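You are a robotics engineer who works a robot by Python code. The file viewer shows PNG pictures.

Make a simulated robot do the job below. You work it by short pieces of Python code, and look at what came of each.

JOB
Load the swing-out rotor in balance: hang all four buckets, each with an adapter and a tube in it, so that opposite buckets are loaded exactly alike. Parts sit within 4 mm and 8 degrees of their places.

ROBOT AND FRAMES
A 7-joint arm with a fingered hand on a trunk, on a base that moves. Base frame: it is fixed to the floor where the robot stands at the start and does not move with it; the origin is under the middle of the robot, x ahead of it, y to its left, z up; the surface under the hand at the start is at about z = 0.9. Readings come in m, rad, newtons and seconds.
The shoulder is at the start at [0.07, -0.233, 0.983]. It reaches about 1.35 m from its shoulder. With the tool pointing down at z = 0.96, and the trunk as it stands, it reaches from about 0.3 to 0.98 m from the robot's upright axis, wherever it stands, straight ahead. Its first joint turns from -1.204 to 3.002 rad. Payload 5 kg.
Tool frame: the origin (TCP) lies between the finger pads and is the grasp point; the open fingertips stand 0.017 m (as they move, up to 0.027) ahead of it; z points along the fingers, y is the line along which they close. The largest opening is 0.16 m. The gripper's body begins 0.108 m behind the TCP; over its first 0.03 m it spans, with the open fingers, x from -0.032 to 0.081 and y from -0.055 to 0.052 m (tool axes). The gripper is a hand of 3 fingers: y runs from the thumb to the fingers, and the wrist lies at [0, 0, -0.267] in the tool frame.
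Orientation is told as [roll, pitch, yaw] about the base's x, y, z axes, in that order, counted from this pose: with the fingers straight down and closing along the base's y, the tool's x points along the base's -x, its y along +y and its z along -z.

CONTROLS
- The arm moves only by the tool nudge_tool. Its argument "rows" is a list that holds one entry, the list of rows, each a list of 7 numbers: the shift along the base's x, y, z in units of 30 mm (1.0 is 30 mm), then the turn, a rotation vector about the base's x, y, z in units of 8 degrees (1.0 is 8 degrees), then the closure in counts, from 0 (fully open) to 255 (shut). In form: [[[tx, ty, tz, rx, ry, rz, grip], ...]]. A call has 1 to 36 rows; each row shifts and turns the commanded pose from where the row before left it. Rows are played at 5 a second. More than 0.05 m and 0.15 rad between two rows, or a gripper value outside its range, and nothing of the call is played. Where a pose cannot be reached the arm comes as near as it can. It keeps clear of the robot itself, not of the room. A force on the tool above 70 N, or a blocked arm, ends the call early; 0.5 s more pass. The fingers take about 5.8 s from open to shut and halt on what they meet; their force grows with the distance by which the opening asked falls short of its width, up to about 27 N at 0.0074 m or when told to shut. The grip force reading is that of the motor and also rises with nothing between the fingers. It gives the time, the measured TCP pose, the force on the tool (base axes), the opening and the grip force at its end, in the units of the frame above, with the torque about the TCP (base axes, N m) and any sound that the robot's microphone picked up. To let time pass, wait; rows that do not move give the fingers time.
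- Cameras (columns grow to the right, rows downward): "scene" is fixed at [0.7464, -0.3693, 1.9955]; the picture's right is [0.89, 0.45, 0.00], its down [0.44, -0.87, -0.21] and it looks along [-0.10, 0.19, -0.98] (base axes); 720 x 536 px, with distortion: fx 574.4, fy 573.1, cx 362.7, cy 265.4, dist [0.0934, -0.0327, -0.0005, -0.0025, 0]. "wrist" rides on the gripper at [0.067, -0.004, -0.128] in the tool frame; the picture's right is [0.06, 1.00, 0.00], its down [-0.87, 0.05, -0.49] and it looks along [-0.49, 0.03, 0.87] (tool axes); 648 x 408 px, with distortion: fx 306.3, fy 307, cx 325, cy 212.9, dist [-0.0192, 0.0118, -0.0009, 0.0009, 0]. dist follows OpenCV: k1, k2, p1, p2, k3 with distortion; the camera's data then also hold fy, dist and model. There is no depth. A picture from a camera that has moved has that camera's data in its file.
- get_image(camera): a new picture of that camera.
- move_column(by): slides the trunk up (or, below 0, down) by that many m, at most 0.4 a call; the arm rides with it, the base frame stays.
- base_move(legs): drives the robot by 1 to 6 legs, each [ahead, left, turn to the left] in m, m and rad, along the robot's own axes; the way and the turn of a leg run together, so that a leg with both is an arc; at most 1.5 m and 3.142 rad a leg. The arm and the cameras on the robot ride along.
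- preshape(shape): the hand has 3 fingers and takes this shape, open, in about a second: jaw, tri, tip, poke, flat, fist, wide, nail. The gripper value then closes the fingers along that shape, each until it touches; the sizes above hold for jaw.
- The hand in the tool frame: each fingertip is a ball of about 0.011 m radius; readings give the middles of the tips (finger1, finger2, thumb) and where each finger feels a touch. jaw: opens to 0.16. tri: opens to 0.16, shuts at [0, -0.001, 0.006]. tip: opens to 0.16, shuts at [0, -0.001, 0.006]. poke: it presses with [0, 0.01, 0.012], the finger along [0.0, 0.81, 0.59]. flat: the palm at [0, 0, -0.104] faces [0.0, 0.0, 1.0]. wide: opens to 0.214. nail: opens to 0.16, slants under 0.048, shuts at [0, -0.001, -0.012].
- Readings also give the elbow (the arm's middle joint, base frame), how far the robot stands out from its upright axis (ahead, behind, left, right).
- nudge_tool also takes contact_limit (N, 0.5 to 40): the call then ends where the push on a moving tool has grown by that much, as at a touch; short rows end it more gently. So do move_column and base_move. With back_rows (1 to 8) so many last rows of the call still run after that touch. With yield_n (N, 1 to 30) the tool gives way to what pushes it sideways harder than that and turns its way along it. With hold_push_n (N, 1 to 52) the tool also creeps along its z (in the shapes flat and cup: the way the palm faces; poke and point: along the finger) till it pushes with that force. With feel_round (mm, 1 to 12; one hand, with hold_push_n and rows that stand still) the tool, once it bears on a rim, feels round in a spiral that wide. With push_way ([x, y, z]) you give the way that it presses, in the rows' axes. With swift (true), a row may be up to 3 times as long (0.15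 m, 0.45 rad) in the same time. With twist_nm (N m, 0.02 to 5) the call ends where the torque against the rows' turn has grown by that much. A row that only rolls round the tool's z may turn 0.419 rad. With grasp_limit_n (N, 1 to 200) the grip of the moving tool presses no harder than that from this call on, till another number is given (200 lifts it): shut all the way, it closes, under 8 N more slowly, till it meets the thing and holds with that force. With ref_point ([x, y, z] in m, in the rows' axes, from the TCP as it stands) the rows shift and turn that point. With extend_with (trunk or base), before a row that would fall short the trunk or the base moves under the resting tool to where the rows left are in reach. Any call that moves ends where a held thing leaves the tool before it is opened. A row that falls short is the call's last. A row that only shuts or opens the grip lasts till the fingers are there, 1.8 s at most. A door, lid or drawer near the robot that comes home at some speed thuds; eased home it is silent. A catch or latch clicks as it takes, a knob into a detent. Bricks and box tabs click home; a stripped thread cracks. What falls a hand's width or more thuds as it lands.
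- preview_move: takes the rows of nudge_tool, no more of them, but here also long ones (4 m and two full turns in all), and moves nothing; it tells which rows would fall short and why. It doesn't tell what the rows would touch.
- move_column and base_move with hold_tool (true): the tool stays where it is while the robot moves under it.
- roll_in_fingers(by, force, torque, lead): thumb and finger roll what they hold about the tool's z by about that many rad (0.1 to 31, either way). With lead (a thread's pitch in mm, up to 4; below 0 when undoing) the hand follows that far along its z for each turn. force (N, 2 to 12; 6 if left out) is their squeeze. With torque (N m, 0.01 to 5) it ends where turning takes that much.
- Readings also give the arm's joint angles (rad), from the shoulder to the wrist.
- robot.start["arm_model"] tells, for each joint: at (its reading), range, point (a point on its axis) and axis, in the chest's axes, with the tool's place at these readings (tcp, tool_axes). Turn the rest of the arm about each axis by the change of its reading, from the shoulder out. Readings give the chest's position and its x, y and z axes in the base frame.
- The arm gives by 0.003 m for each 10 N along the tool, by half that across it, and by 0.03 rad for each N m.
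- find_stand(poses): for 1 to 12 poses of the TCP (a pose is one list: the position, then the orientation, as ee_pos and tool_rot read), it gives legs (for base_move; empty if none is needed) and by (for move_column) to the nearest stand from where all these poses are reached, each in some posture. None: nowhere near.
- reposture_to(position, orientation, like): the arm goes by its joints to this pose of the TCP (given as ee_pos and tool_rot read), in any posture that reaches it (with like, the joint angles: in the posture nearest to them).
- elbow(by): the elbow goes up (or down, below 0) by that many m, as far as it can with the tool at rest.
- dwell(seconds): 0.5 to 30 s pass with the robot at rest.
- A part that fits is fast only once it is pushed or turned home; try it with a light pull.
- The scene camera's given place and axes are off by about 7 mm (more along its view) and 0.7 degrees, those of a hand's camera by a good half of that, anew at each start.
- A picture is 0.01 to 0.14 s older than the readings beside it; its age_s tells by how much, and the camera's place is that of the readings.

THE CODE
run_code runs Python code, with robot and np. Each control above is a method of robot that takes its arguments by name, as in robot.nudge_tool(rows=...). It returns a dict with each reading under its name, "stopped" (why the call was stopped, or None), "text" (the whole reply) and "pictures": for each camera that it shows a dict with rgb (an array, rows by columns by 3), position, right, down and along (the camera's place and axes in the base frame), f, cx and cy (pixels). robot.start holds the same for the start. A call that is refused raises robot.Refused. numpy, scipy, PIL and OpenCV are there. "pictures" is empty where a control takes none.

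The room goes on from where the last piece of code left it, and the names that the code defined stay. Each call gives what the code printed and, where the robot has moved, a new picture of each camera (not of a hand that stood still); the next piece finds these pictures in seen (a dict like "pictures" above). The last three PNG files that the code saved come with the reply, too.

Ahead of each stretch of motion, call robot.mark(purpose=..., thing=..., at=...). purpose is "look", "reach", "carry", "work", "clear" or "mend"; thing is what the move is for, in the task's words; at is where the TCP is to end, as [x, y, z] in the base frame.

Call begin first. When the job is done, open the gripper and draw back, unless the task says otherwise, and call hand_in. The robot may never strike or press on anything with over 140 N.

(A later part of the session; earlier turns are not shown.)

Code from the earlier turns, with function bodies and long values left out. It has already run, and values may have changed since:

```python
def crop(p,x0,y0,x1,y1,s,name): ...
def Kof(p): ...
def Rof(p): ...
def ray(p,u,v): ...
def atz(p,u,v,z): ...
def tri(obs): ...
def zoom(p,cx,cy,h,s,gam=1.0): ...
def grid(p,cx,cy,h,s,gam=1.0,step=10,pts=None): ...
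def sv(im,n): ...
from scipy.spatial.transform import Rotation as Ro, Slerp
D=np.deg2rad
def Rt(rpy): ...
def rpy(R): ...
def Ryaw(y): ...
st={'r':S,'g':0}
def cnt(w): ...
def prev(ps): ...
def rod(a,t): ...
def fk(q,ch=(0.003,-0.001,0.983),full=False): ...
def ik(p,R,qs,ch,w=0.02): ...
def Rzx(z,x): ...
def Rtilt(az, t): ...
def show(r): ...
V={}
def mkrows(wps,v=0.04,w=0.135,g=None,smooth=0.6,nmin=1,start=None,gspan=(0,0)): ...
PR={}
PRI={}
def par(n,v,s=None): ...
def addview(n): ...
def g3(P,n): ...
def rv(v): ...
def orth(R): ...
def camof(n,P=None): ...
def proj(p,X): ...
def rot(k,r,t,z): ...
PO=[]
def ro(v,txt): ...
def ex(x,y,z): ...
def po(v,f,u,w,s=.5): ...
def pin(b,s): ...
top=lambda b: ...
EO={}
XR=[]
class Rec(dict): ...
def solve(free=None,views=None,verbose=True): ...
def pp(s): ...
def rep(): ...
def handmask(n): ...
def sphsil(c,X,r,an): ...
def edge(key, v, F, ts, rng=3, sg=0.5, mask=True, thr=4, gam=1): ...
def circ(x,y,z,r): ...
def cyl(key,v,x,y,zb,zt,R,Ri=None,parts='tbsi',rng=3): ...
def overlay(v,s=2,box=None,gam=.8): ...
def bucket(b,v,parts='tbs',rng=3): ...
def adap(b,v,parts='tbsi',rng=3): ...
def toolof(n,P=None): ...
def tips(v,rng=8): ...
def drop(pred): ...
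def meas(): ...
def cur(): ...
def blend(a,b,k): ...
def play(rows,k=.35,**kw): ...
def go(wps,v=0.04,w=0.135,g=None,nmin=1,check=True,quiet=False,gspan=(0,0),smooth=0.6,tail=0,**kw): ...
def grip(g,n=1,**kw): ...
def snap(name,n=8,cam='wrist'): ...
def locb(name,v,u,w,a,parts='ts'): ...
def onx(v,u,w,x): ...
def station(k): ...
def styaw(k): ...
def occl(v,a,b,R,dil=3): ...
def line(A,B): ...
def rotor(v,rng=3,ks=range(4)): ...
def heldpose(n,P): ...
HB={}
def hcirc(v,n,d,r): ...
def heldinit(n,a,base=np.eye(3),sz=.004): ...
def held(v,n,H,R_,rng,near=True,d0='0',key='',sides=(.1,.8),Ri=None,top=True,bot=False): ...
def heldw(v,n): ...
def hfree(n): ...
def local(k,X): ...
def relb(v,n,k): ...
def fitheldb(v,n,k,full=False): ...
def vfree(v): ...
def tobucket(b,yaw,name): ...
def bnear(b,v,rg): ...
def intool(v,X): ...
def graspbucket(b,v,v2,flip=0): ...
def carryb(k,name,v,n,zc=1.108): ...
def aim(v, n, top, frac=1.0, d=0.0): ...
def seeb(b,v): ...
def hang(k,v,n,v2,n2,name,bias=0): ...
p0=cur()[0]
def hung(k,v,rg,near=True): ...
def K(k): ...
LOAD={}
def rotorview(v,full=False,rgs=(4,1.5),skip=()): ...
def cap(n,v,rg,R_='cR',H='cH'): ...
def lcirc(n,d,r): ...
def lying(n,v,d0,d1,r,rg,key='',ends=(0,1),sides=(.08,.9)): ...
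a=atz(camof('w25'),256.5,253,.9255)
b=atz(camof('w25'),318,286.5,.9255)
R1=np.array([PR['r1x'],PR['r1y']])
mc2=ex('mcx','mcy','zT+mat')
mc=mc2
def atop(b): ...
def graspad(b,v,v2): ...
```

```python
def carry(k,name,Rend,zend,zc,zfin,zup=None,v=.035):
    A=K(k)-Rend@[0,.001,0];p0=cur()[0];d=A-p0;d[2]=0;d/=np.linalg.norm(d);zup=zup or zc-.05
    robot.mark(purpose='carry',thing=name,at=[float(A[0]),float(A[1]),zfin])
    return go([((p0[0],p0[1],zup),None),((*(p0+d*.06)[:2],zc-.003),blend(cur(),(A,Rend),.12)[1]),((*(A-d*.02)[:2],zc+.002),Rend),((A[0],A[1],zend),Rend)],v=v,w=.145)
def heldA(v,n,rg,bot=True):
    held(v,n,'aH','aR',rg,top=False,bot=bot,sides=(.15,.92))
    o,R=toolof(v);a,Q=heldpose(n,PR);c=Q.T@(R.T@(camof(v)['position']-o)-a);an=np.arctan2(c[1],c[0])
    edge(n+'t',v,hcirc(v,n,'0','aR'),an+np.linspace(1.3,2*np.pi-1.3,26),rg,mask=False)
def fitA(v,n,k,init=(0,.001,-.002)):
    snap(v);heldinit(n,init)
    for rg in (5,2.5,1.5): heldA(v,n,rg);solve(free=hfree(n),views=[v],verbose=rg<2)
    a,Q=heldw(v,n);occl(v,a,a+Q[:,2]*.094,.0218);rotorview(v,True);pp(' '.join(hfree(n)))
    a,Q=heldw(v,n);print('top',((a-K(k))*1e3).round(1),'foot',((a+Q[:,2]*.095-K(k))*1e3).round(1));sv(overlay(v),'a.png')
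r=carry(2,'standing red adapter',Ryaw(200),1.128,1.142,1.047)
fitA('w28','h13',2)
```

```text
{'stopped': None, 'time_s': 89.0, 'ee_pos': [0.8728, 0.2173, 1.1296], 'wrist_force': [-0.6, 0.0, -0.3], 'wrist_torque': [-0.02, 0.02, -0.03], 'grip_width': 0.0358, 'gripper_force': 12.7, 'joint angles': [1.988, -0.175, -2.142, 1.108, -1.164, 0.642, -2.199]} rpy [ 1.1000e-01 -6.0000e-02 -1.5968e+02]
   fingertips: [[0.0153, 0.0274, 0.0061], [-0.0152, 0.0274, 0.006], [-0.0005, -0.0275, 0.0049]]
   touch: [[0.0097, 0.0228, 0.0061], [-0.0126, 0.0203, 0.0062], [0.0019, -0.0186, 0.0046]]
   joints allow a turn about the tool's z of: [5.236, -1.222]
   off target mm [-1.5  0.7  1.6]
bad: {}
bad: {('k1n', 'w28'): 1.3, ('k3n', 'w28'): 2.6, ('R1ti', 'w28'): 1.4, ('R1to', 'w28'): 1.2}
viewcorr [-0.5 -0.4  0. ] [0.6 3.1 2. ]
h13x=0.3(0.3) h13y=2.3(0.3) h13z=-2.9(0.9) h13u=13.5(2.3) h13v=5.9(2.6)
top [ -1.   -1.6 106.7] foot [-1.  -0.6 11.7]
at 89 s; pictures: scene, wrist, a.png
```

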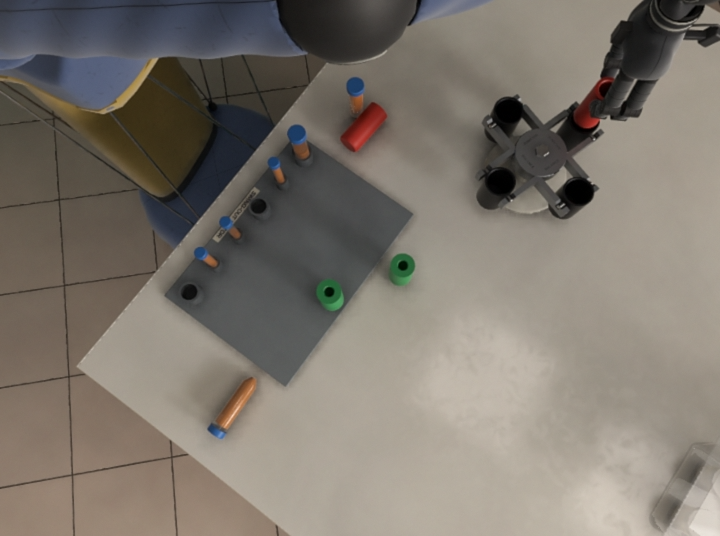

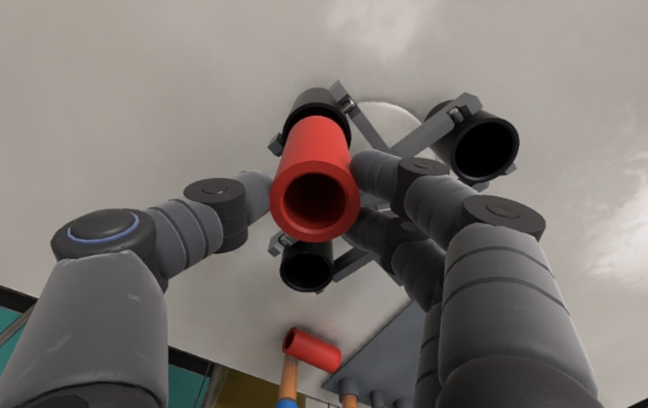

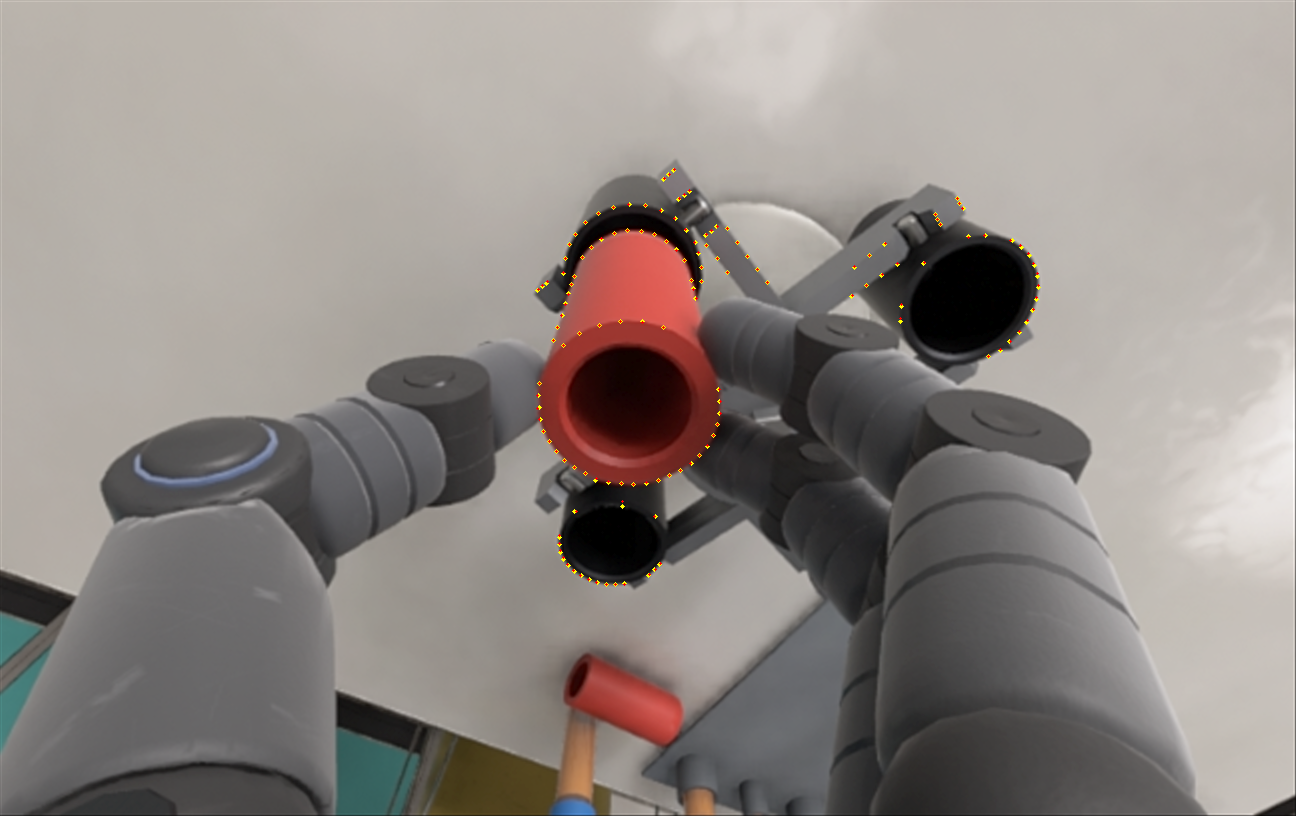

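```python
def insert(k,v,n,z1,z2,lim=4,off=0):
    A=K(k)+off
    return go([aim(v,n,A+[0,0,z1]),aim(v,n,A+[0,0,z2])],v=.005,contact_limit=lim,tail=2)
r=insert(2,'w28','h13',.099,.0205)
```

```text
{'stopped': "stopped in row 20: the force on the tool changed by as much as was asked; the commanded pose now lies on the row's line, as far along as the tool got", 'time_s': 93.5, 'ee_pos': [0.8765, 0.2184, 1.0443], 'wrist_force': [-0.9, 0.2, -0.1], 'wrist_torque': [-0.03, 0.03, 0.0], 'grip_width': 0.0353, 'gripper_force': 12.1, 'joint angles': [1.892, -0.187, -2.175, 1.098, -1.11, 0.564, -2.175]} rpy [   0.69    0.   -159.74]
   fingertips: [[0.0153, 0.0274, 0.0061], [-0.0152, 0.0274, 0.006], [-0.0003, -0.0293, 0.0043]]
   touch: [[0.0092, 0.0208, 0.006], [-0.0123, 0.021, 0.0082], [0.0025, -0.0185, 0.0051]]
   joints allow a turn about the tool's z of: [5.411, -1.047]
   stopped in row 20: the force on the tool changed by as much as was asked; the commanded pose now lies on the row's line, as far along as the tool got
   off target mm [1.7 0.  1.9]
at 94 s; pictures: scene, wrist
```

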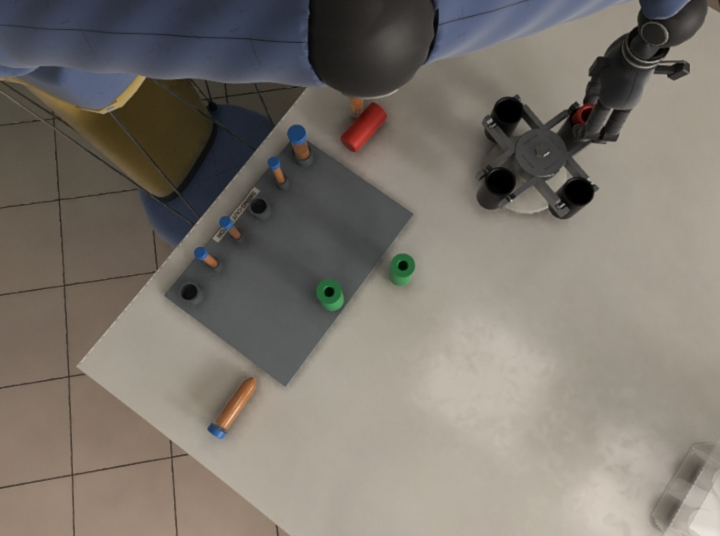

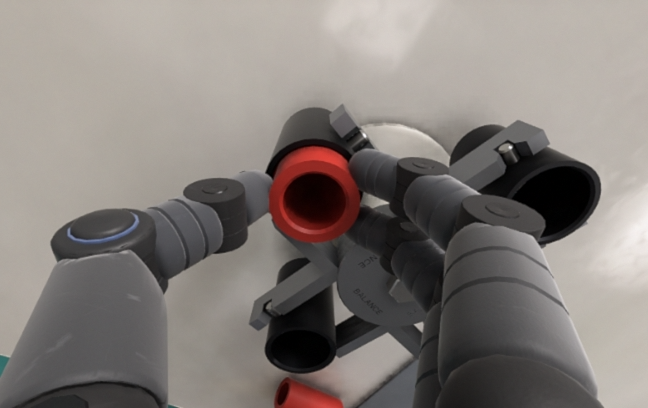

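```python
def letgo(name,w,z):
    p0=cur()[0];robot.mark(purpose='clear',thing=name,at=[float(p0[0]),float(p0[1]),z]);return grip(cnt(w))
def seatA(v,k,n):
    snap(v);X=K(k)+[0,0,.019]
    occl(v,X,X+[0,0,-.02],.0235);rotorview(v,skip=(k,))
    for s,x in zip('xyz',X): par(n+s,x,.01)
    for rg in(5,2.5,1.5):
        edge(n+'t',v,circ(n+'x',n+'y',n+'z','aR'),np.linspace(0,6.2,36),rg,mask=False,thr=3);solve(free=[n+s for s in 'xyz'],views=[v],verbose=rg<2)
    print('top rel',((np.array([PR[n+s] for s in 'xyz'])-K(k))*1e3).round(1));sv(overlay(v,4,(190,80,450,280)),'a.png');LOAD[k]=[(0,.021,.0218)]
r=letgo('standing red adapter',.052,1.08);seatA('w29',2,'a2')
```

```text
{'stopped': None, 'time_s': 95.3, 'ee_pos': [0.8747, 0.2174, 1.0441], 'wrist_force': [-0.2, 0.5, 0.3], 'wrist_torque': [0.01, 0.0, 0.02], 'grip_width': 0.0513, 'gripper_force': 0.0, 'joint angles': [1.892, -0.183, -2.173, 1.105, -1.108, 0.559, -2.171]} rpy [ 5.7000e-01  6.0000e-02 -1.5974e+02]
   mean force: [-0.49, 0.15, 0.51]
   fingertips: [[0.015, 0.0361, 0.0054], [-0.0143, 0.0356, 0.0063], [0.0004, -0.0375, 0.0057]]
   joints allow a turn about the tool's z of: [5.411, -1.047]
bad: {('k3n', 'w29'): 1.9}
viewcorr [ 0.7 -1.3  0.1] [-1.7  0.2 -1.8]
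bad: {}
top rel [ 1.6 -0.4 16.6]
at 95 s; pictures: scene, wrist, a.png
```

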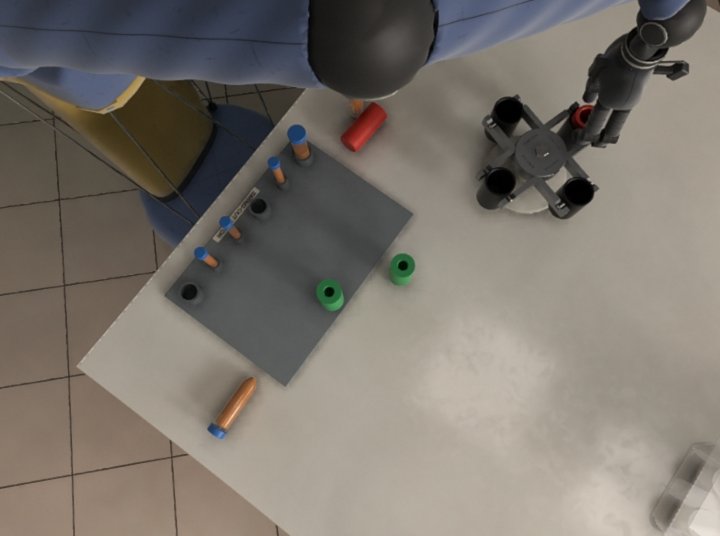

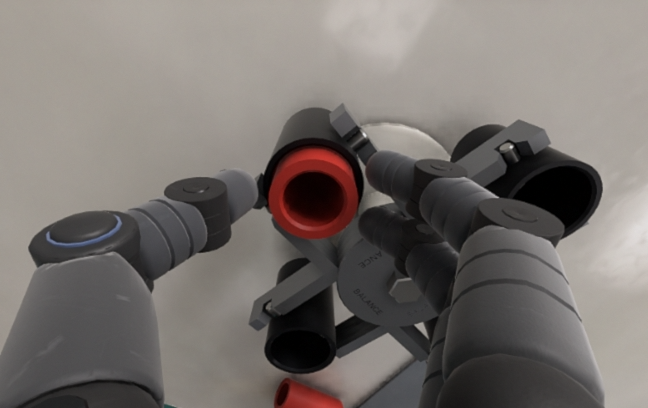

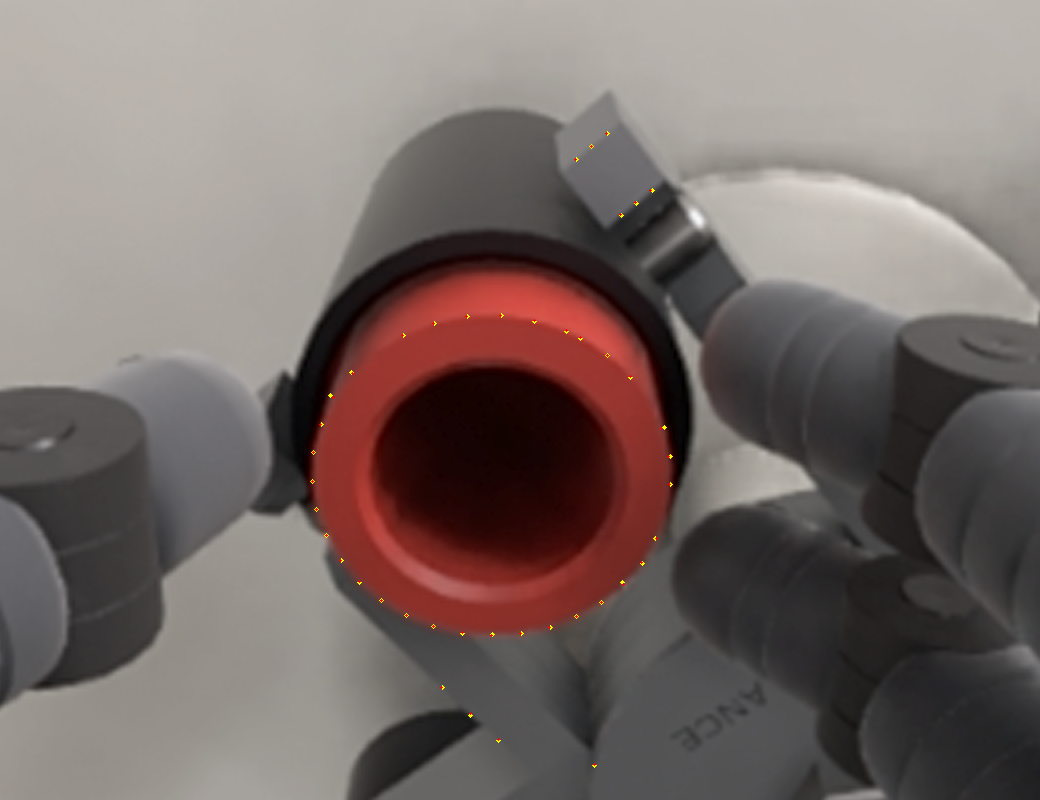

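```python
def P3(n): return np.array([PR[n+s] for s in 'xyz'])
def reach(X,Rg,name,w,zup,dz=.032,zc=None):
    p0=cur()[0];robot.mark(purpose='reach',thing=name,at=list(map(float,X)));d=X-p0;d[2]=0;d/=np.linalg.norm(d);zc=zc or X[2]+dz+.03
    return go([((p0[0],p0[1],zup),None),((*(X-d*.03)[:2],zc),Rg),(X+[0,0,dz],Rg)],v=.035,w=.145,g=cnt(w),gspan=(.2,0))
Rg=Ryaw(205);r=reach(P3('Ta')-Rg@[0,.002,0],Rg,'full standing large tube',.056,1.10)
snap('w30')
for rg in (7,3,1.5): cap('Ta','w30',rg);solve(free=vfree('w30'),views=['w30'],verbose=rg<2)
print(g3(PR,'w30_t'));sv(overlay('w30'),'a.png')
```

```text
{'stopped': None, 'time_s': 99.3, 'ee_pos': [0.4779, 0.0955, 1.0454], 'wrist_force': [0.3, -0.1, 0.7], 'wrist_torque': [0.03, -0.01, -0.01], 'grip_width': 0.0551, 'gripper_force': 0.1, 'joint angles': [1.986, 0.122, -1.922, 2.248, -1.093, 0.143, -1.494]} rpy [ 6.0000e-02 -6.0000e-02 -1.5499e+02]
   fingertips: [[0.0158, 0.0374, 0.0059], [-0.0157, 0.0385, 0.0062], [-0.0001, -0.0401, 0.0049]]
   joints allow a turn about the tool's z of: [4.538, -1.571]
   off target mm [ 0.3 -1.7 -1.8]
bad: {}
[ 0.00025348 -0.00011592 -0.00064851]
at 99 s; pictures: scene, wrist, a.png
```

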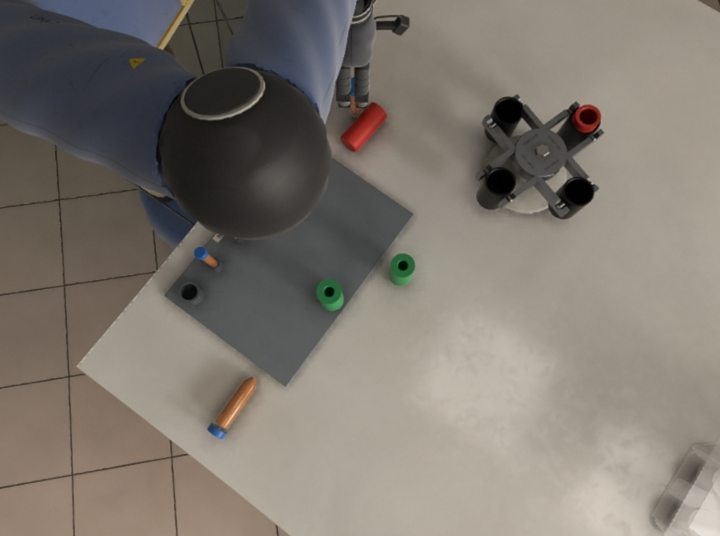

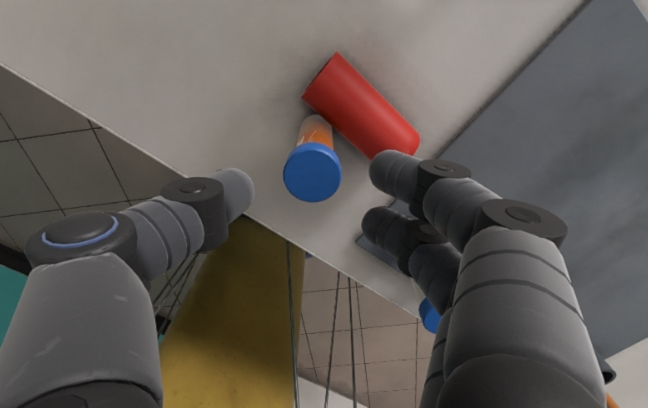

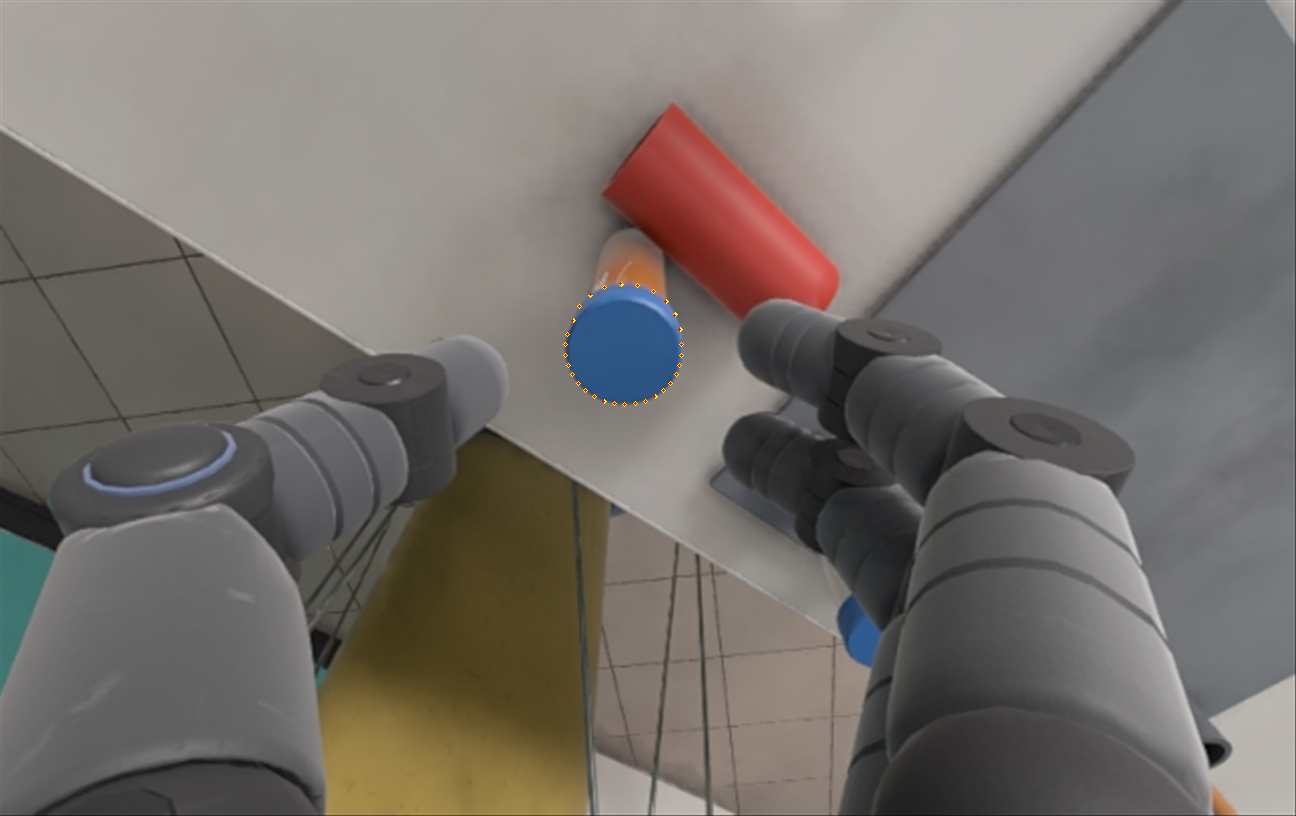

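```python
for rg in (3,1.5): lying('r2','w30','0','aL','aR',rg);cap('Ta','w30',rg);solve(verbose=False)
pp('Tax Tay Taz cR cH r2x r2y r2z r2a zT')
def graspcap(n,v,v2,off,R_='cR',H='cH',F=10,dz=0):
    o,R=toolof(v);tgt=P3(n)+[0,0,dz]-R@off;Rg=Ryaw(np.rad2deg(rpy(R)[2]));print('delta',(tgt-o).round(4))
    r=go([(cur()[0]+tgt-o,Rg)],v=.014)
    snap(v2)
    for rg in (7,3,1.5): cap(n,v2,rg,R_,H);solve(free=vfree(v2),views=[v2],verbose=rg<2)
    e=intool(v2,P3(n));m=len(EO.get((n+'t',v2),[0,0,[]])[2]);print('top in tool',e.round(4),m)
    assert m>=17 and np.linalg.norm((e-off)[:2])<.003
    return grip(255,grasp_limit_n=F)
r=graspcap('Ta','w30','w31',np.array([0,.0025,0]))
snap('w32');sv(zoom(V['w32'],312,180,90,6),'a.png')
```

```text
Tax=478.4(0.5) Tay=95.5(0.5) Taz=1015.4(1.0) cR=16.6(0.1) cH=11.7(0.5) r2x=518.8(0.5) r2y=114.8(0.5) r2z=919.9(1.0) r2a=-102.4(0.2) zT=898.2(1.0)
delta [-0.001   0.0024 -0.0315]
{'stopped': None, 'time_s': 100.6, 'ee_pos': [0.4779, 0.0971, 1.0148], 'wrist_force': [-0.5, -1.2, 0.1], 'wrist_torque': [0.03, -0.02, 0.0], 'grip_width': 0.0551, 'gripper_force': 0.0, 'joint angles': [1.939, 0.105, -1.955, 2.238, -1.087, 0.086, -1.497]} rpy [ 6.0000e-02 -6.0000e-02 -1.5499e+02]
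   fingertips: [[0.0158, 0.0374, 0.0059], [-0.0157, 0.0385, 0.0062], [-0.0001, -0.0401, 0.0049]]
   joints allow a turn about the tool's z of: [4.538, -1.571]
   off target mm [ 1.2 -1.9 -0.3]
bad: {}
top in tool [ 0.0004  0.0023 -0.0004] 20
{'stopped': None, 'time_s': 102.7, 'ee_pos': [0.4778, 0.0987, 1.014], 'wrist_force': [-0.1, -0.2, 0.0], 'wrist_torque': [0.0, -0.02, 0.02], 'grip_width': 0.0248, 'gripper_force': 7.3, 'joint angles': [1.939, 0.105, -1.955, 2.236, -1.087, 0.086, -1.499]} rpy [ 6.0000e-02 -6.0000e-02 -1.5499e+02]
   mean force: [0.02, -0.07, 0.13]
   fingertips: [[0.0151, 0.0232, 0.0059], [-0.0151, 0.023, 0.006], [0.0002, -0.0238, 0.0051]]
   touch: [[0.011, 0.0167, 0.006], [-0.009, 0.0158, 0.006], [0.0004, -0.0147, 0.0046]]
   joints allow a turn about the tool's z of: [4.538, -1.571]
at 103 s; pictures: scene, wrist, a.png
```

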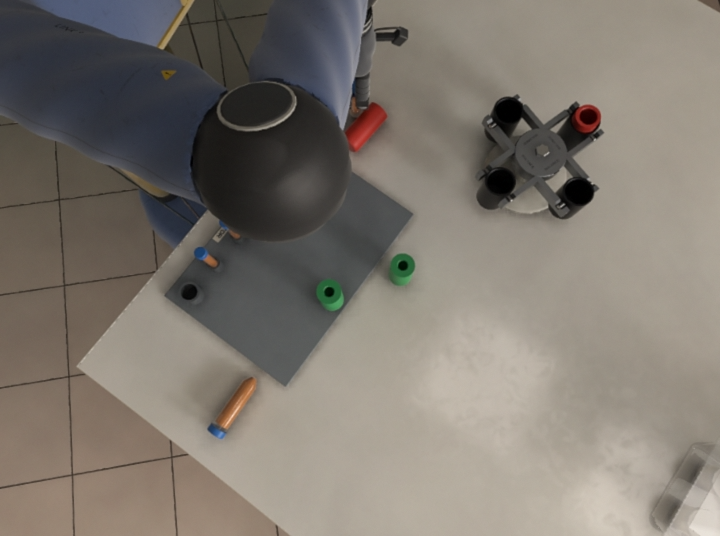

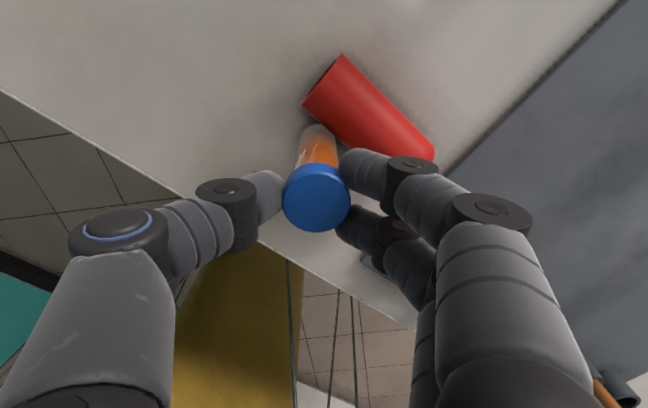

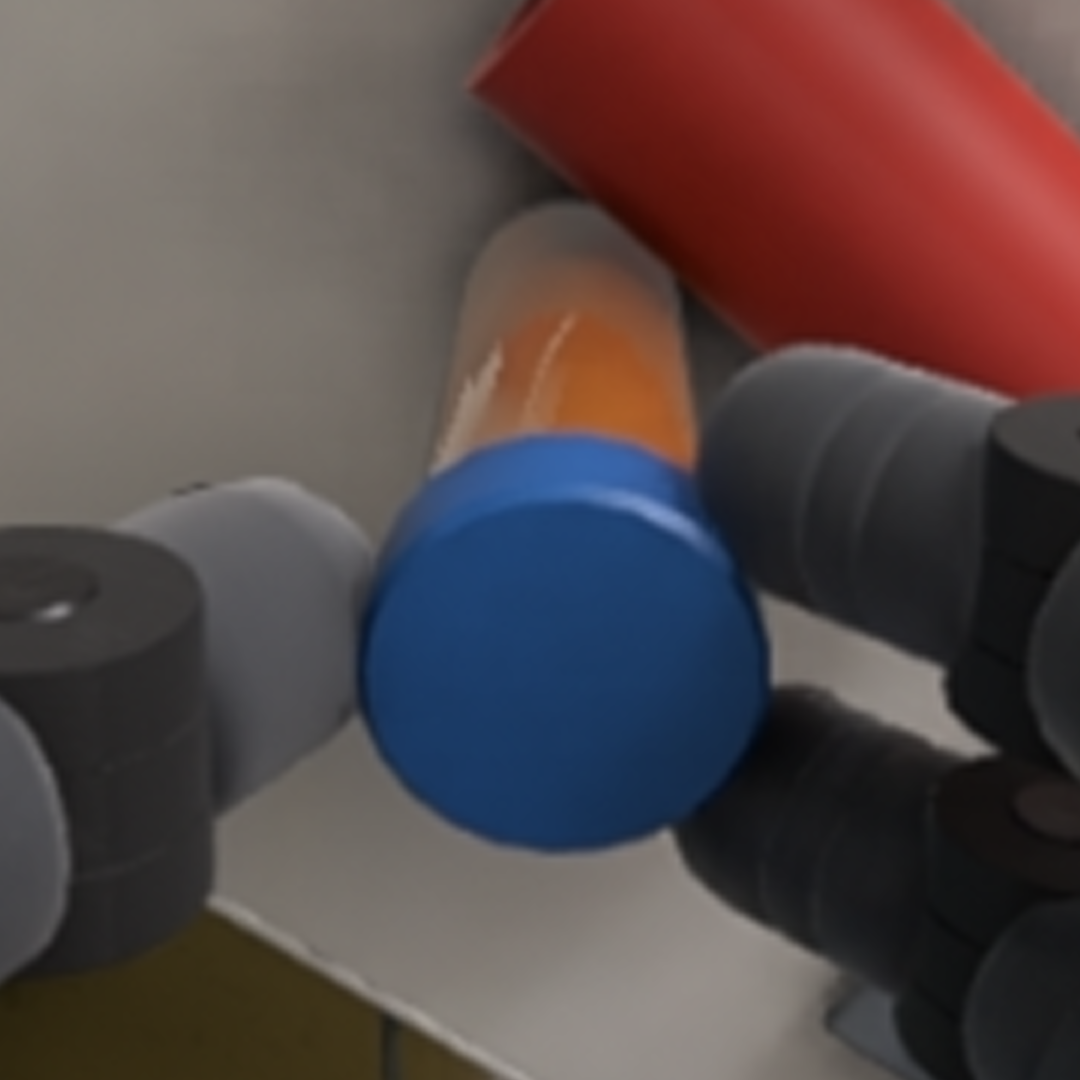

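```python
par('tR',.0143,.001);par('tL',.117,.002)
def heldT(v,n,rg,R_='cR',H='cH',tR='tR',tL='tL',bot=True,sides=(.5,.97)):
    o,R=toolof(v);a,Q=heldpose(n,PR);c=Q.T@(R.T@(camof(v)['position']-o)-a);an=np.arctan2(c[1],c[0])
    edge(n+'t',v,hcirc(v,n,'0',R_),an+np.linspace(1.4,2*np.pi-1.4,20),rg,mask=False)
    edge(n+'cb',v,hcirc(v,n,H,R_),an+np.linspace(-1.2,1.2,12),rg,mask=False)
    held(v,n,tL,tR,rg,near=False,top=False,bot=bot,sides=sides,key='B')
heldinit('h14',[0,.002,-.001],sz=.002)
for rg in (4,2.5,1.5): heldT('w32','h14',rg);solve(free=hfree('h14')+['tR'],views=['w32'],verbose=rg<2)
pp(' '.join(hfree('h14'))+' tR')
r=carry(2,'full standing large tube',Ryaw(205),1.169,1.176,1.07,zup=1.10)
def fitT(v,n,k,prev,an,L='tL',**kw):
    snap(v);heldinit(n,P3(prev),HB[prev],sz=.002);PR[n+'u']=PR[prev+'u'];PR[n+'v']=PR[prev+'v']
    for rg in (4,2.5,1.5): heldT(v,n,rg,**kw);solve(free=hfree(n),views=[v],verbose=rg<2)
    a,Q=heldw(v,n);occl(v,a,a+Q[:,2]*PR[L],PR[kw.get('tR','tR')],2);occl(v,a,a+Q[:,2]*.012,PR[kw.get('R_','cR')],2);m=V[v]['mask'].copy()
    rotorview(v);V[v]['mask']=m
    for rg in (3,1.5): edge(an+'t',v,circ(an+'x',an+'y',an+'z','aR'),np.linspace(0,6.2,40),rg,thr=3);solve(free=vfree(v)+[an+'x',an+'y'],views=[v],verbose=rg<2)
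    pp(' '.join(hfree(n)));print('adapter rel',((P3(an)-K(k))*1e3).round(1))
    a,Q=heldw(v,n);print('top',((a-P3(an))*1e3).round(1),'foot',((a+Q[:,2]*PR[L]-P3(an))*1e3).round(1));sv(overlay(v,6,(230,70,410,245)),'a.png')
fitT('w33','h15',2,'h14','a2')
```

```text
bad: {}
h14x=-0.6(0.2) h14y=2.8(0.1) h14z=0.5(0.4) h14u=9.4(1.6) h14v=-33.1(3.9) tR=14.4(0.2)
{'stopped': None, 'time_s': 107.2, 'ee_pos': [0.8744, 0.2186, 1.1683], 'wrist_force': [0.0, 1.3, -0.4], 'wrist_torque': [0.0, 0.0, -0.01], 'grip_width': 0.0233, 'gripper_force': 10.3, 'joint angles': [2.039, -0.18, -2.15, 1.098, -1.175, 0.698, -2.295]} rpy [ 6.0000e-02  6.0000e-02 -1.5499e+02]
   fingertips: [[0.0143, 0.0229, 0.0071], [-0.0151, 0.023, 0.006], [0.0002, -0.0238, 0.0051]]
   touch: [[0.0111, 0.0155, 0.0059], [-0.0101, 0.0157, 0.0063], [0.0006, -0.0129, 0.0051]]
   joints allow a turn about the tool's z of: [5.411, -1.047]
   off target mm [ 0.7  1.8 -0.7]
bad: {('h15Bs-1', 'w33'): 1.2}
bad: {('h15Bs-1', 'w33'): 1.2, ('k2n', 'w33'): 1.5}
viewcorr [-0.8  0.7 -0.1] [ 0.8 -3.7  4.7]
bad: {('h15Bs-1', 'w33'): 1.2, ('k2n', 'w33'): 1.5, ('a2t', 'w33'): 1.6}
h15x=-0.7(0.2) h15y=3.2(0.1) h15z=0.6(0.4) h15u=24.1(1.6) h15v=-31.7(2.5)
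adapter rel [ 2.6  0.4 16.8]
top [ -3.3  -1.8 126.2] foot [-7.3 -1.1  9.3]
at 107 s; pictures: scene, wrist, a.png
```

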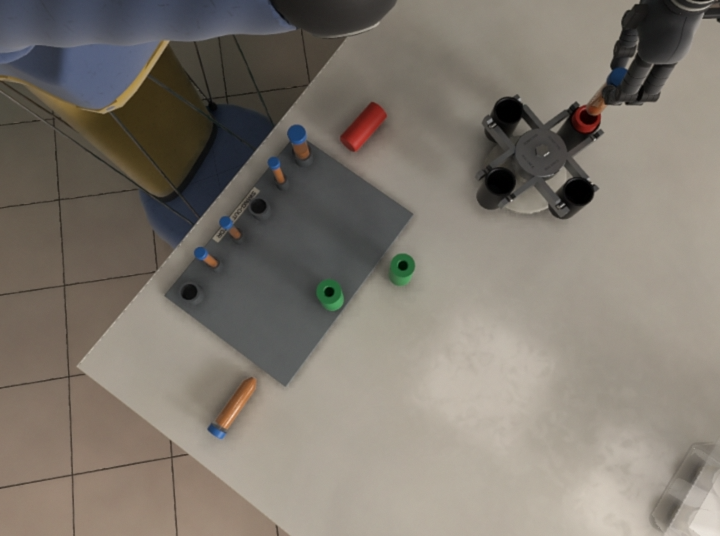

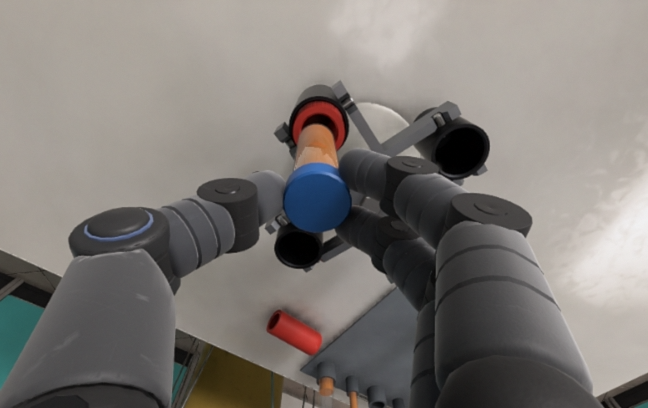

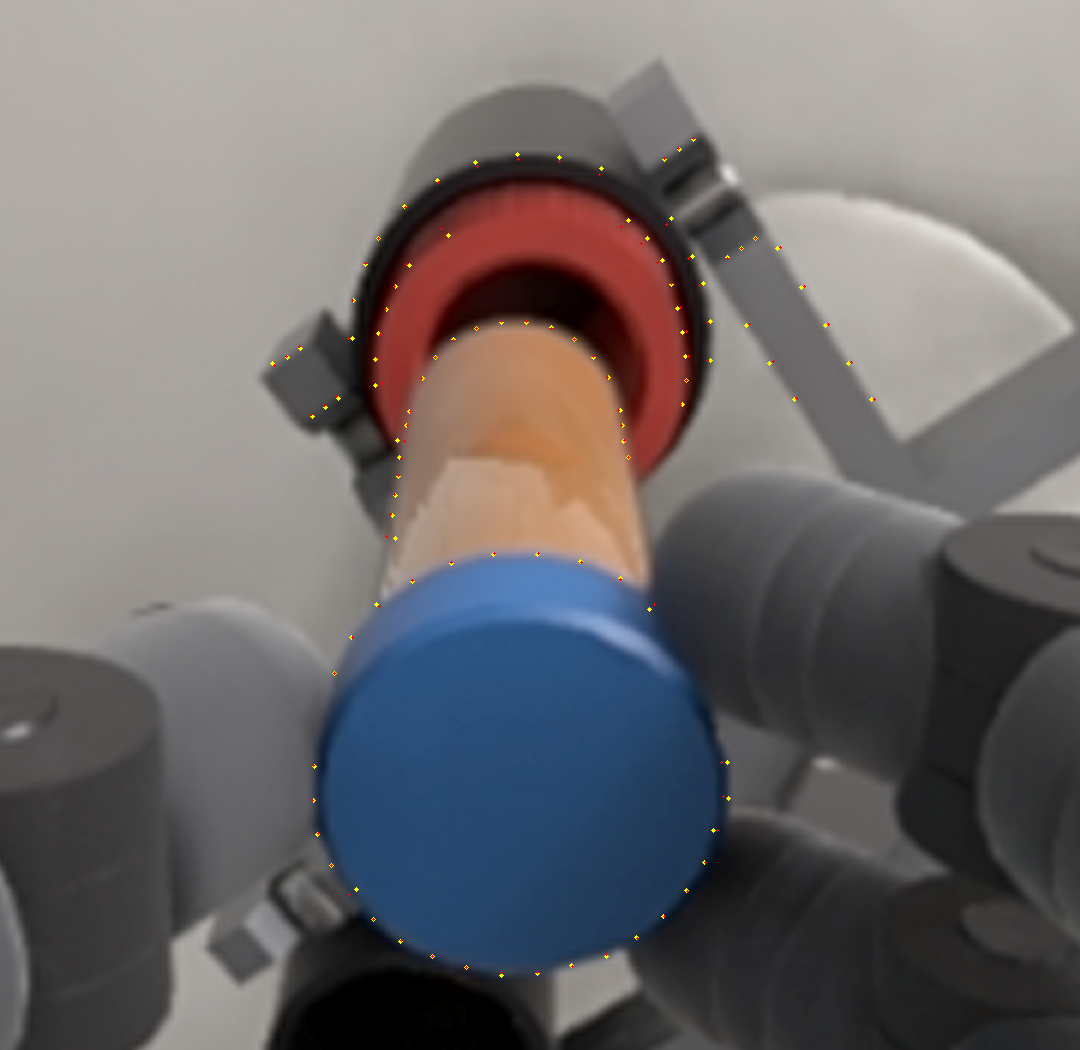

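```python
par('tC',.10,.01)
for rg in (3,2,1.5):
    for v in ('w30','w31'): cyl('TaB',v,'Tax','Tay','Taz-tC','Taz','tR',None,'b',rg)
    solve(free=['tC'],verbose=False)
pp('tC')
par('rC',.0167,.002);drop(lambda k:k[0]=='a2t' and k[1]=='w33')
def bore(an,v,rg,R_='rC',span=1.2):
    d=camof(v)['position'][:2]-P3(an)[:2];a=np.arctan2(d[1],d[0])
    edge(an+'h',v,circ(an+'x',an+'y',an+'z',R_),a+np.linspace(-span,span,14),rg,.4)
for rg in (3,1.5): bore('a2','w29',rg,span=1.);EO_=None;V['w29']['mask'][:]=0;bore('a2','w29',rg,span=1.);solve(free=['rC','a2x','a2y','a2z'],views=['w29'])
pp('rC');print((P3('a2')-K(2))*1e3)
def fitT(v,n,k,prev,an,L='tL',bR_='rC',new=True,**kw):
    kw.setdefault('tL','tC')
    if new: snap(v)
    drop(lambda q:q[1]==v);V[v].pop('mask',None)
    heldinit(n,P3(prev),HB[prev],sz=.002);PR[n+'u']=PR[prev+'u'];PR[n+'v']=PR[prev+'v']
    for rg in (4,2.5,1.5): heldT(v,n,rg,**kw);solve(free=hfree(n),views=[v],verbose=rg<2)
    a,Q=heldw(v,n);occl(v,a,a+Q[:,2]*PR[kw['tL']],PR[kw.get('tR','tR')],2);occl(v,a,a+Q[:,2]*.012,PR[kw.get('R_','cR')],2);m=V[v]['mask'].copy()
    rotorview(v,skip=(k,));V[v]['mask']=m
    for rg in (3,1.5):
        d=camof(v)['position'][:2]-P3(an)[:2];a=np.arctan2(d[1],d[0]);t=np.linspace(1.4,2.6,7)
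        bore(an,v,rg,bR_,1.);edge(an+'t',v,circ(an+'x',an+'y',an+'z','aR'),a+np.r_[t,-t],rg,thr=3);hung(k,v,rg)
        solve(free=[an+'x',an+'y',f'k{k}x',f'k{k}y'],views=[v],verbose=rg<2)
    pp(' '.join(hfree(n)));print('adapter rel',((P3(an)-K(k))*1e3).round(1),'bucket local',(local(k,K(k))*1e3).round(1))
    a,Q=heldw(v,n);print('top',((a-P3(an))*1e3).round(1),'foot',((a+Q[:,2]*PR[L]-P3(an))*1e3).round(1));sv(overlay(v,6,(230,70,410,245)),'a.png')
drop(lambda q:q[1]=='w32');PR['h14v']=0
fitT('w33','h15',2,'h14','a2',new=False)
```

```text
tC=96.8(1.2)
bad: {}
bad: {('a2h', 'w29'): 1.8}
rC=16.1(0.1)
[ 1.53890042 -0.3887455  16.80466397]
bad: {('h15Bs-1', 'w33'): 1.5, ('h15Bs1', 'w33'): 1.5}
bad: {('h15Bs-1', 'w33'): 1.5, ('h15Bs1', 'w33'): 1.5}
viewcorr [ 0.8  0.2 -0.6] [ 1.1 -0.4  1.6]
bad: {('a2h', 'w33'): 1.2, ('a2t', 'w33'): 1.3}
h15x=-1.0(0.2) h15y=3.3(0.1) h15z=0.7(0.4) h15u=27.9(2.0) h15v=8.5(3.1)
adapter rel [-0.6 -0.5 16.8] bucket local [-0.2 -1.2 22.6]
top [ -0.9  -1.2 126. ] foot [-1.1  2.   9. ]
at 107 s; pictures: a.png
```

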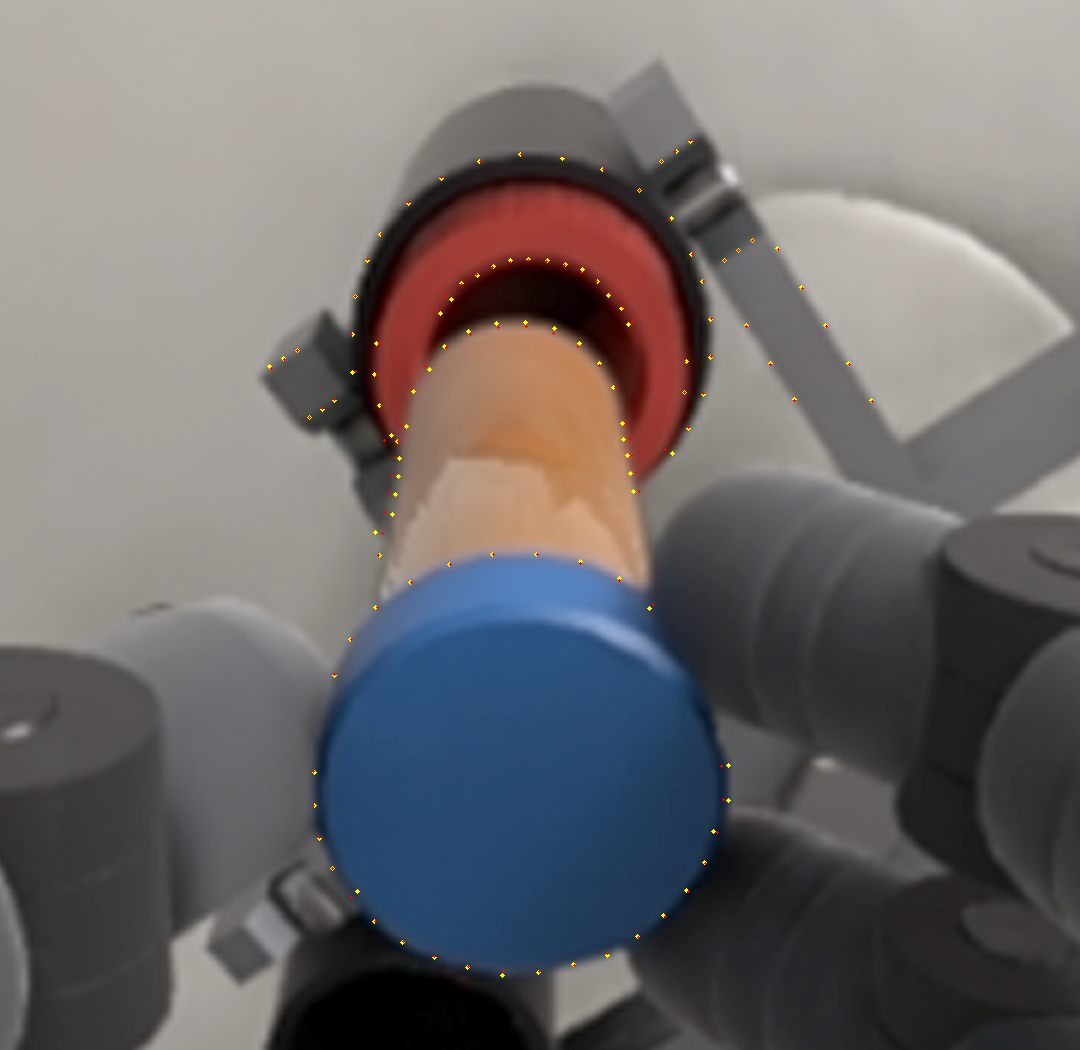

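```python
def insertT(an,v,n,z1,z2,lim=3.5,frac=1):
    A=P3(an)
    r=go([aim(v,n,A+[0,0,z1],frac),aim(v,n,A+[0,0,z2],frac)],v=.005,contact_limit=lim,tail=2)
    o,R=meas();print('top over adapter',((o+R@P3(n)-A)*1e3).round(1));return r
r=insertT('a2','w33','h15',.118,.021)
```

```text
{'stopped': "stopped in row 23: the force on the tool changed by as much as was asked; the commanded pose now lies on the row's line, as far along as the tool got", 'time_s': 112.2, 'ee_pos': [0.8743, 0.2188, 1.0723], 'wrist_force': [-0.5, 0.1, -0.5], 'wrist_torque': [0.06, 0.02, 0.0], 'grip_width': 0.0247, 'gripper_force': 9.0, 'joint angles': [1.934, -0.199, -2.187, 1.098, -1.121, 0.609, -2.258]} rpy [   1.15   -0.46 -154.87]
   fingertips: [[0.0147, 0.0221, 0.0057], [-0.0147, 0.0232, 0.0057], [0.0002, -0.0238, 0.0051]]
   touch: [[0.0112, 0.0142, 0.0055], [-0.0096, 0.0163, 0.0046], [-0.0003, -0.0138, 0.0048]]
   joints allow a turn about the tool's z of: [5.411, -1.047]
   stopped in row 23: the force on the tool changed by as much as was asked; the commanded pose now lies on the row's line, as far along as the tool got
   off target mm [-0.5  0.2  8.6]
top over adapter [-0.2  0.2 29.6]
at 112 s; pictures: scene, wrist
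```

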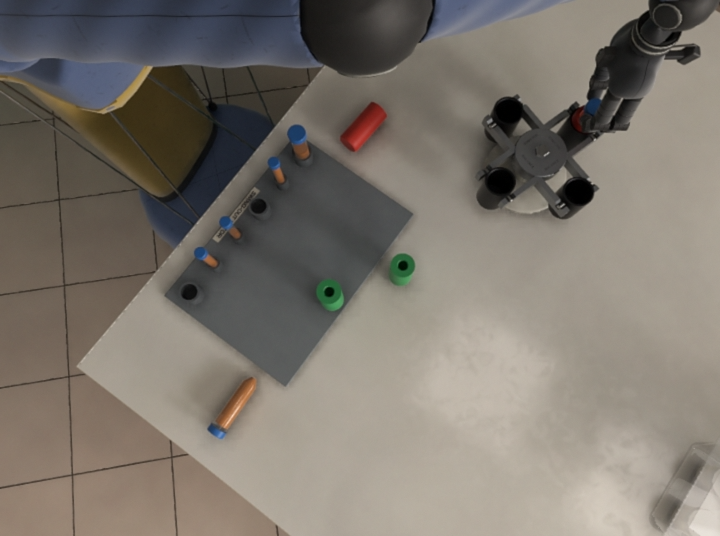

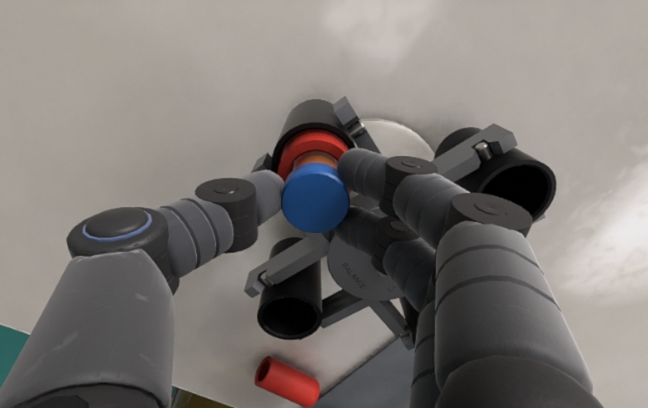

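```python
r=letgo('full standing large tube',.046,1.11)
def seatT(v,k,n,an,R_='cR',H='cH',h=.03):
    snap(v);X=P3(an)+[0,0,h];LOAD[k]=[(0,.018,.0218),(.017,.017+h,PR[R_])];rotorview(v,skip=(k,));V[v]['mask']=handmask(v)*0
    for s,x in zip('xyz',X): par(n+s,x,.01)
    for rg in(6,3,1.5): cap(n,v,rg,R_,H);solve(free=[n+s for s in 'xyz'],views=[v],verbose=rg<2)
    print('cap rel adapter',((P3(n)-P3(an))*1e3).round(1));sv(overlay(v,4,(190,80,450,280)),'a.png')
seatT('w34',2,'t2','a2')
def lyinggrip(n,al,s,up):
    a=PR[n+'a'];d=np.array([np.cos(a),np.sin(a),0]);Z=np.array([0,0,1.]);R=Rzx(d*np.sin(D(al))-Z*np.cos(D(al)),-d)
    return P3(n)+d*s+Z*(up+s*np.sin(PR[n+'e']))-R@[0,0,.0057],R
G,RG2=lyinggrip('r2',25,.022,.0005);print(G,np.rad2deg(rpy(RG2)))
def prevw(wps):
    p,R=cur();rows=[]
    for q,Q in wps:
        rows.append([float(x) for x in [*((np.array(q)-p)/.03),*(Ro.from_matrix(Q@R.T).as_rotvec()/D(8)),150]]);p,R=np.array(q),Q
    return robot.preview_move(rows=[rows])['text']
for az in (77,64,45,20):
    Ri=Rtilt(az,65);print(az,prevw([(cur()[0]+[0,0,.04],cur()[1]),(G+[0,0,.08],RG2),(G,RG2),(G+[0,0,.09],RG2),(K(0)+[0,0,.1],Ri),(K(0)+[0,0,.03],Ri)]).split('\n')[0])
    print(ik(K(0)+[0,0,.03],Ri,np.array(st['r']['joint angles']),np.array([.006,-.004,1.382]),.01))
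```

```text
{'stopped': None, 'time_s': 113.6, 'ee_pos': [0.8742, 0.2188, 1.0721], 'wrist_force': [-0.5, -0.8, 0.6], 'wrist_torque': [-0.03, -0.05, -0.02], 'grip_width': 0.0465, 'gripper_force': 0.0, 'joint angles': [1.934, -0.199, -2.187, 1.098, -1.121, 0.609, -2.258]} rpy [   1.32   -0.46 -154.87]
   mean force: [-0.19, 0.04, -0.03]
   fingertips: [[0.0153, 0.0325, 0.0055], [-0.0149, 0.0325, 0.007], [0.0003, -0.0346, 0.004]]
   joints allow a turn about the tool's z of: [5.411, -1.047]
bad: {}
viewcorr [ 0.4 -1.1  0.9] [-2.1 -0.4 -0.6]
bad: {('t2t', 'w34'): 1.1}
cap rel adapter [-0.1 -1.7 30.7]
[0.5145924  0.09569499 0.92556746] [   0.          -25.         -102.35802802]
77 would fall short: row 5, 6 (row 5: joint 3, 7 at its end (1 is at the shoulder); short by 0.027 m and 0.157 rad; another posture of the arm reaches the last pose; with extend_with the robot looks for a place from which the rows are in reach)
(array([ 1.93844989,  0.51432372, -2.56563   ,  1.84327526,  0.39661308,
        0.18795946, -3.00197   ]), np.float64(0.3195518047803012))
64 would fall short: row 6 (row 6: joint 3, 7 at its end (1 is at the shoulder); short by 0.036 m and 0.017 rad; another posture of the arm reaches the last pose; with extend_with the robot looks for a place from which the rows are in reach)
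(array([ 1.94829722,  0.53133208, -2.56563   ,  1.97609887,  0.37279813,
       -0.13537609, -3.00197   ]), np.float64(0.1563455556058362))
45 every row is in reach
(array([ 1.826127  ,  0.5999817 , -2.3862384 ,  2.10843102,  0.24717094,
       -0.58472142, -3.00197   ]), np.float64(0.0001445144824561229))
20 every row is in reach
(array([ 1.68242768,  0.5230424 , -2.11200362,  2.16752821, -0.24772204,
       -1.1539686 , -2.53676771]), np.float64(0.00010253259785046328))
at 114 s; pictures: scene, wrist, a.png
```

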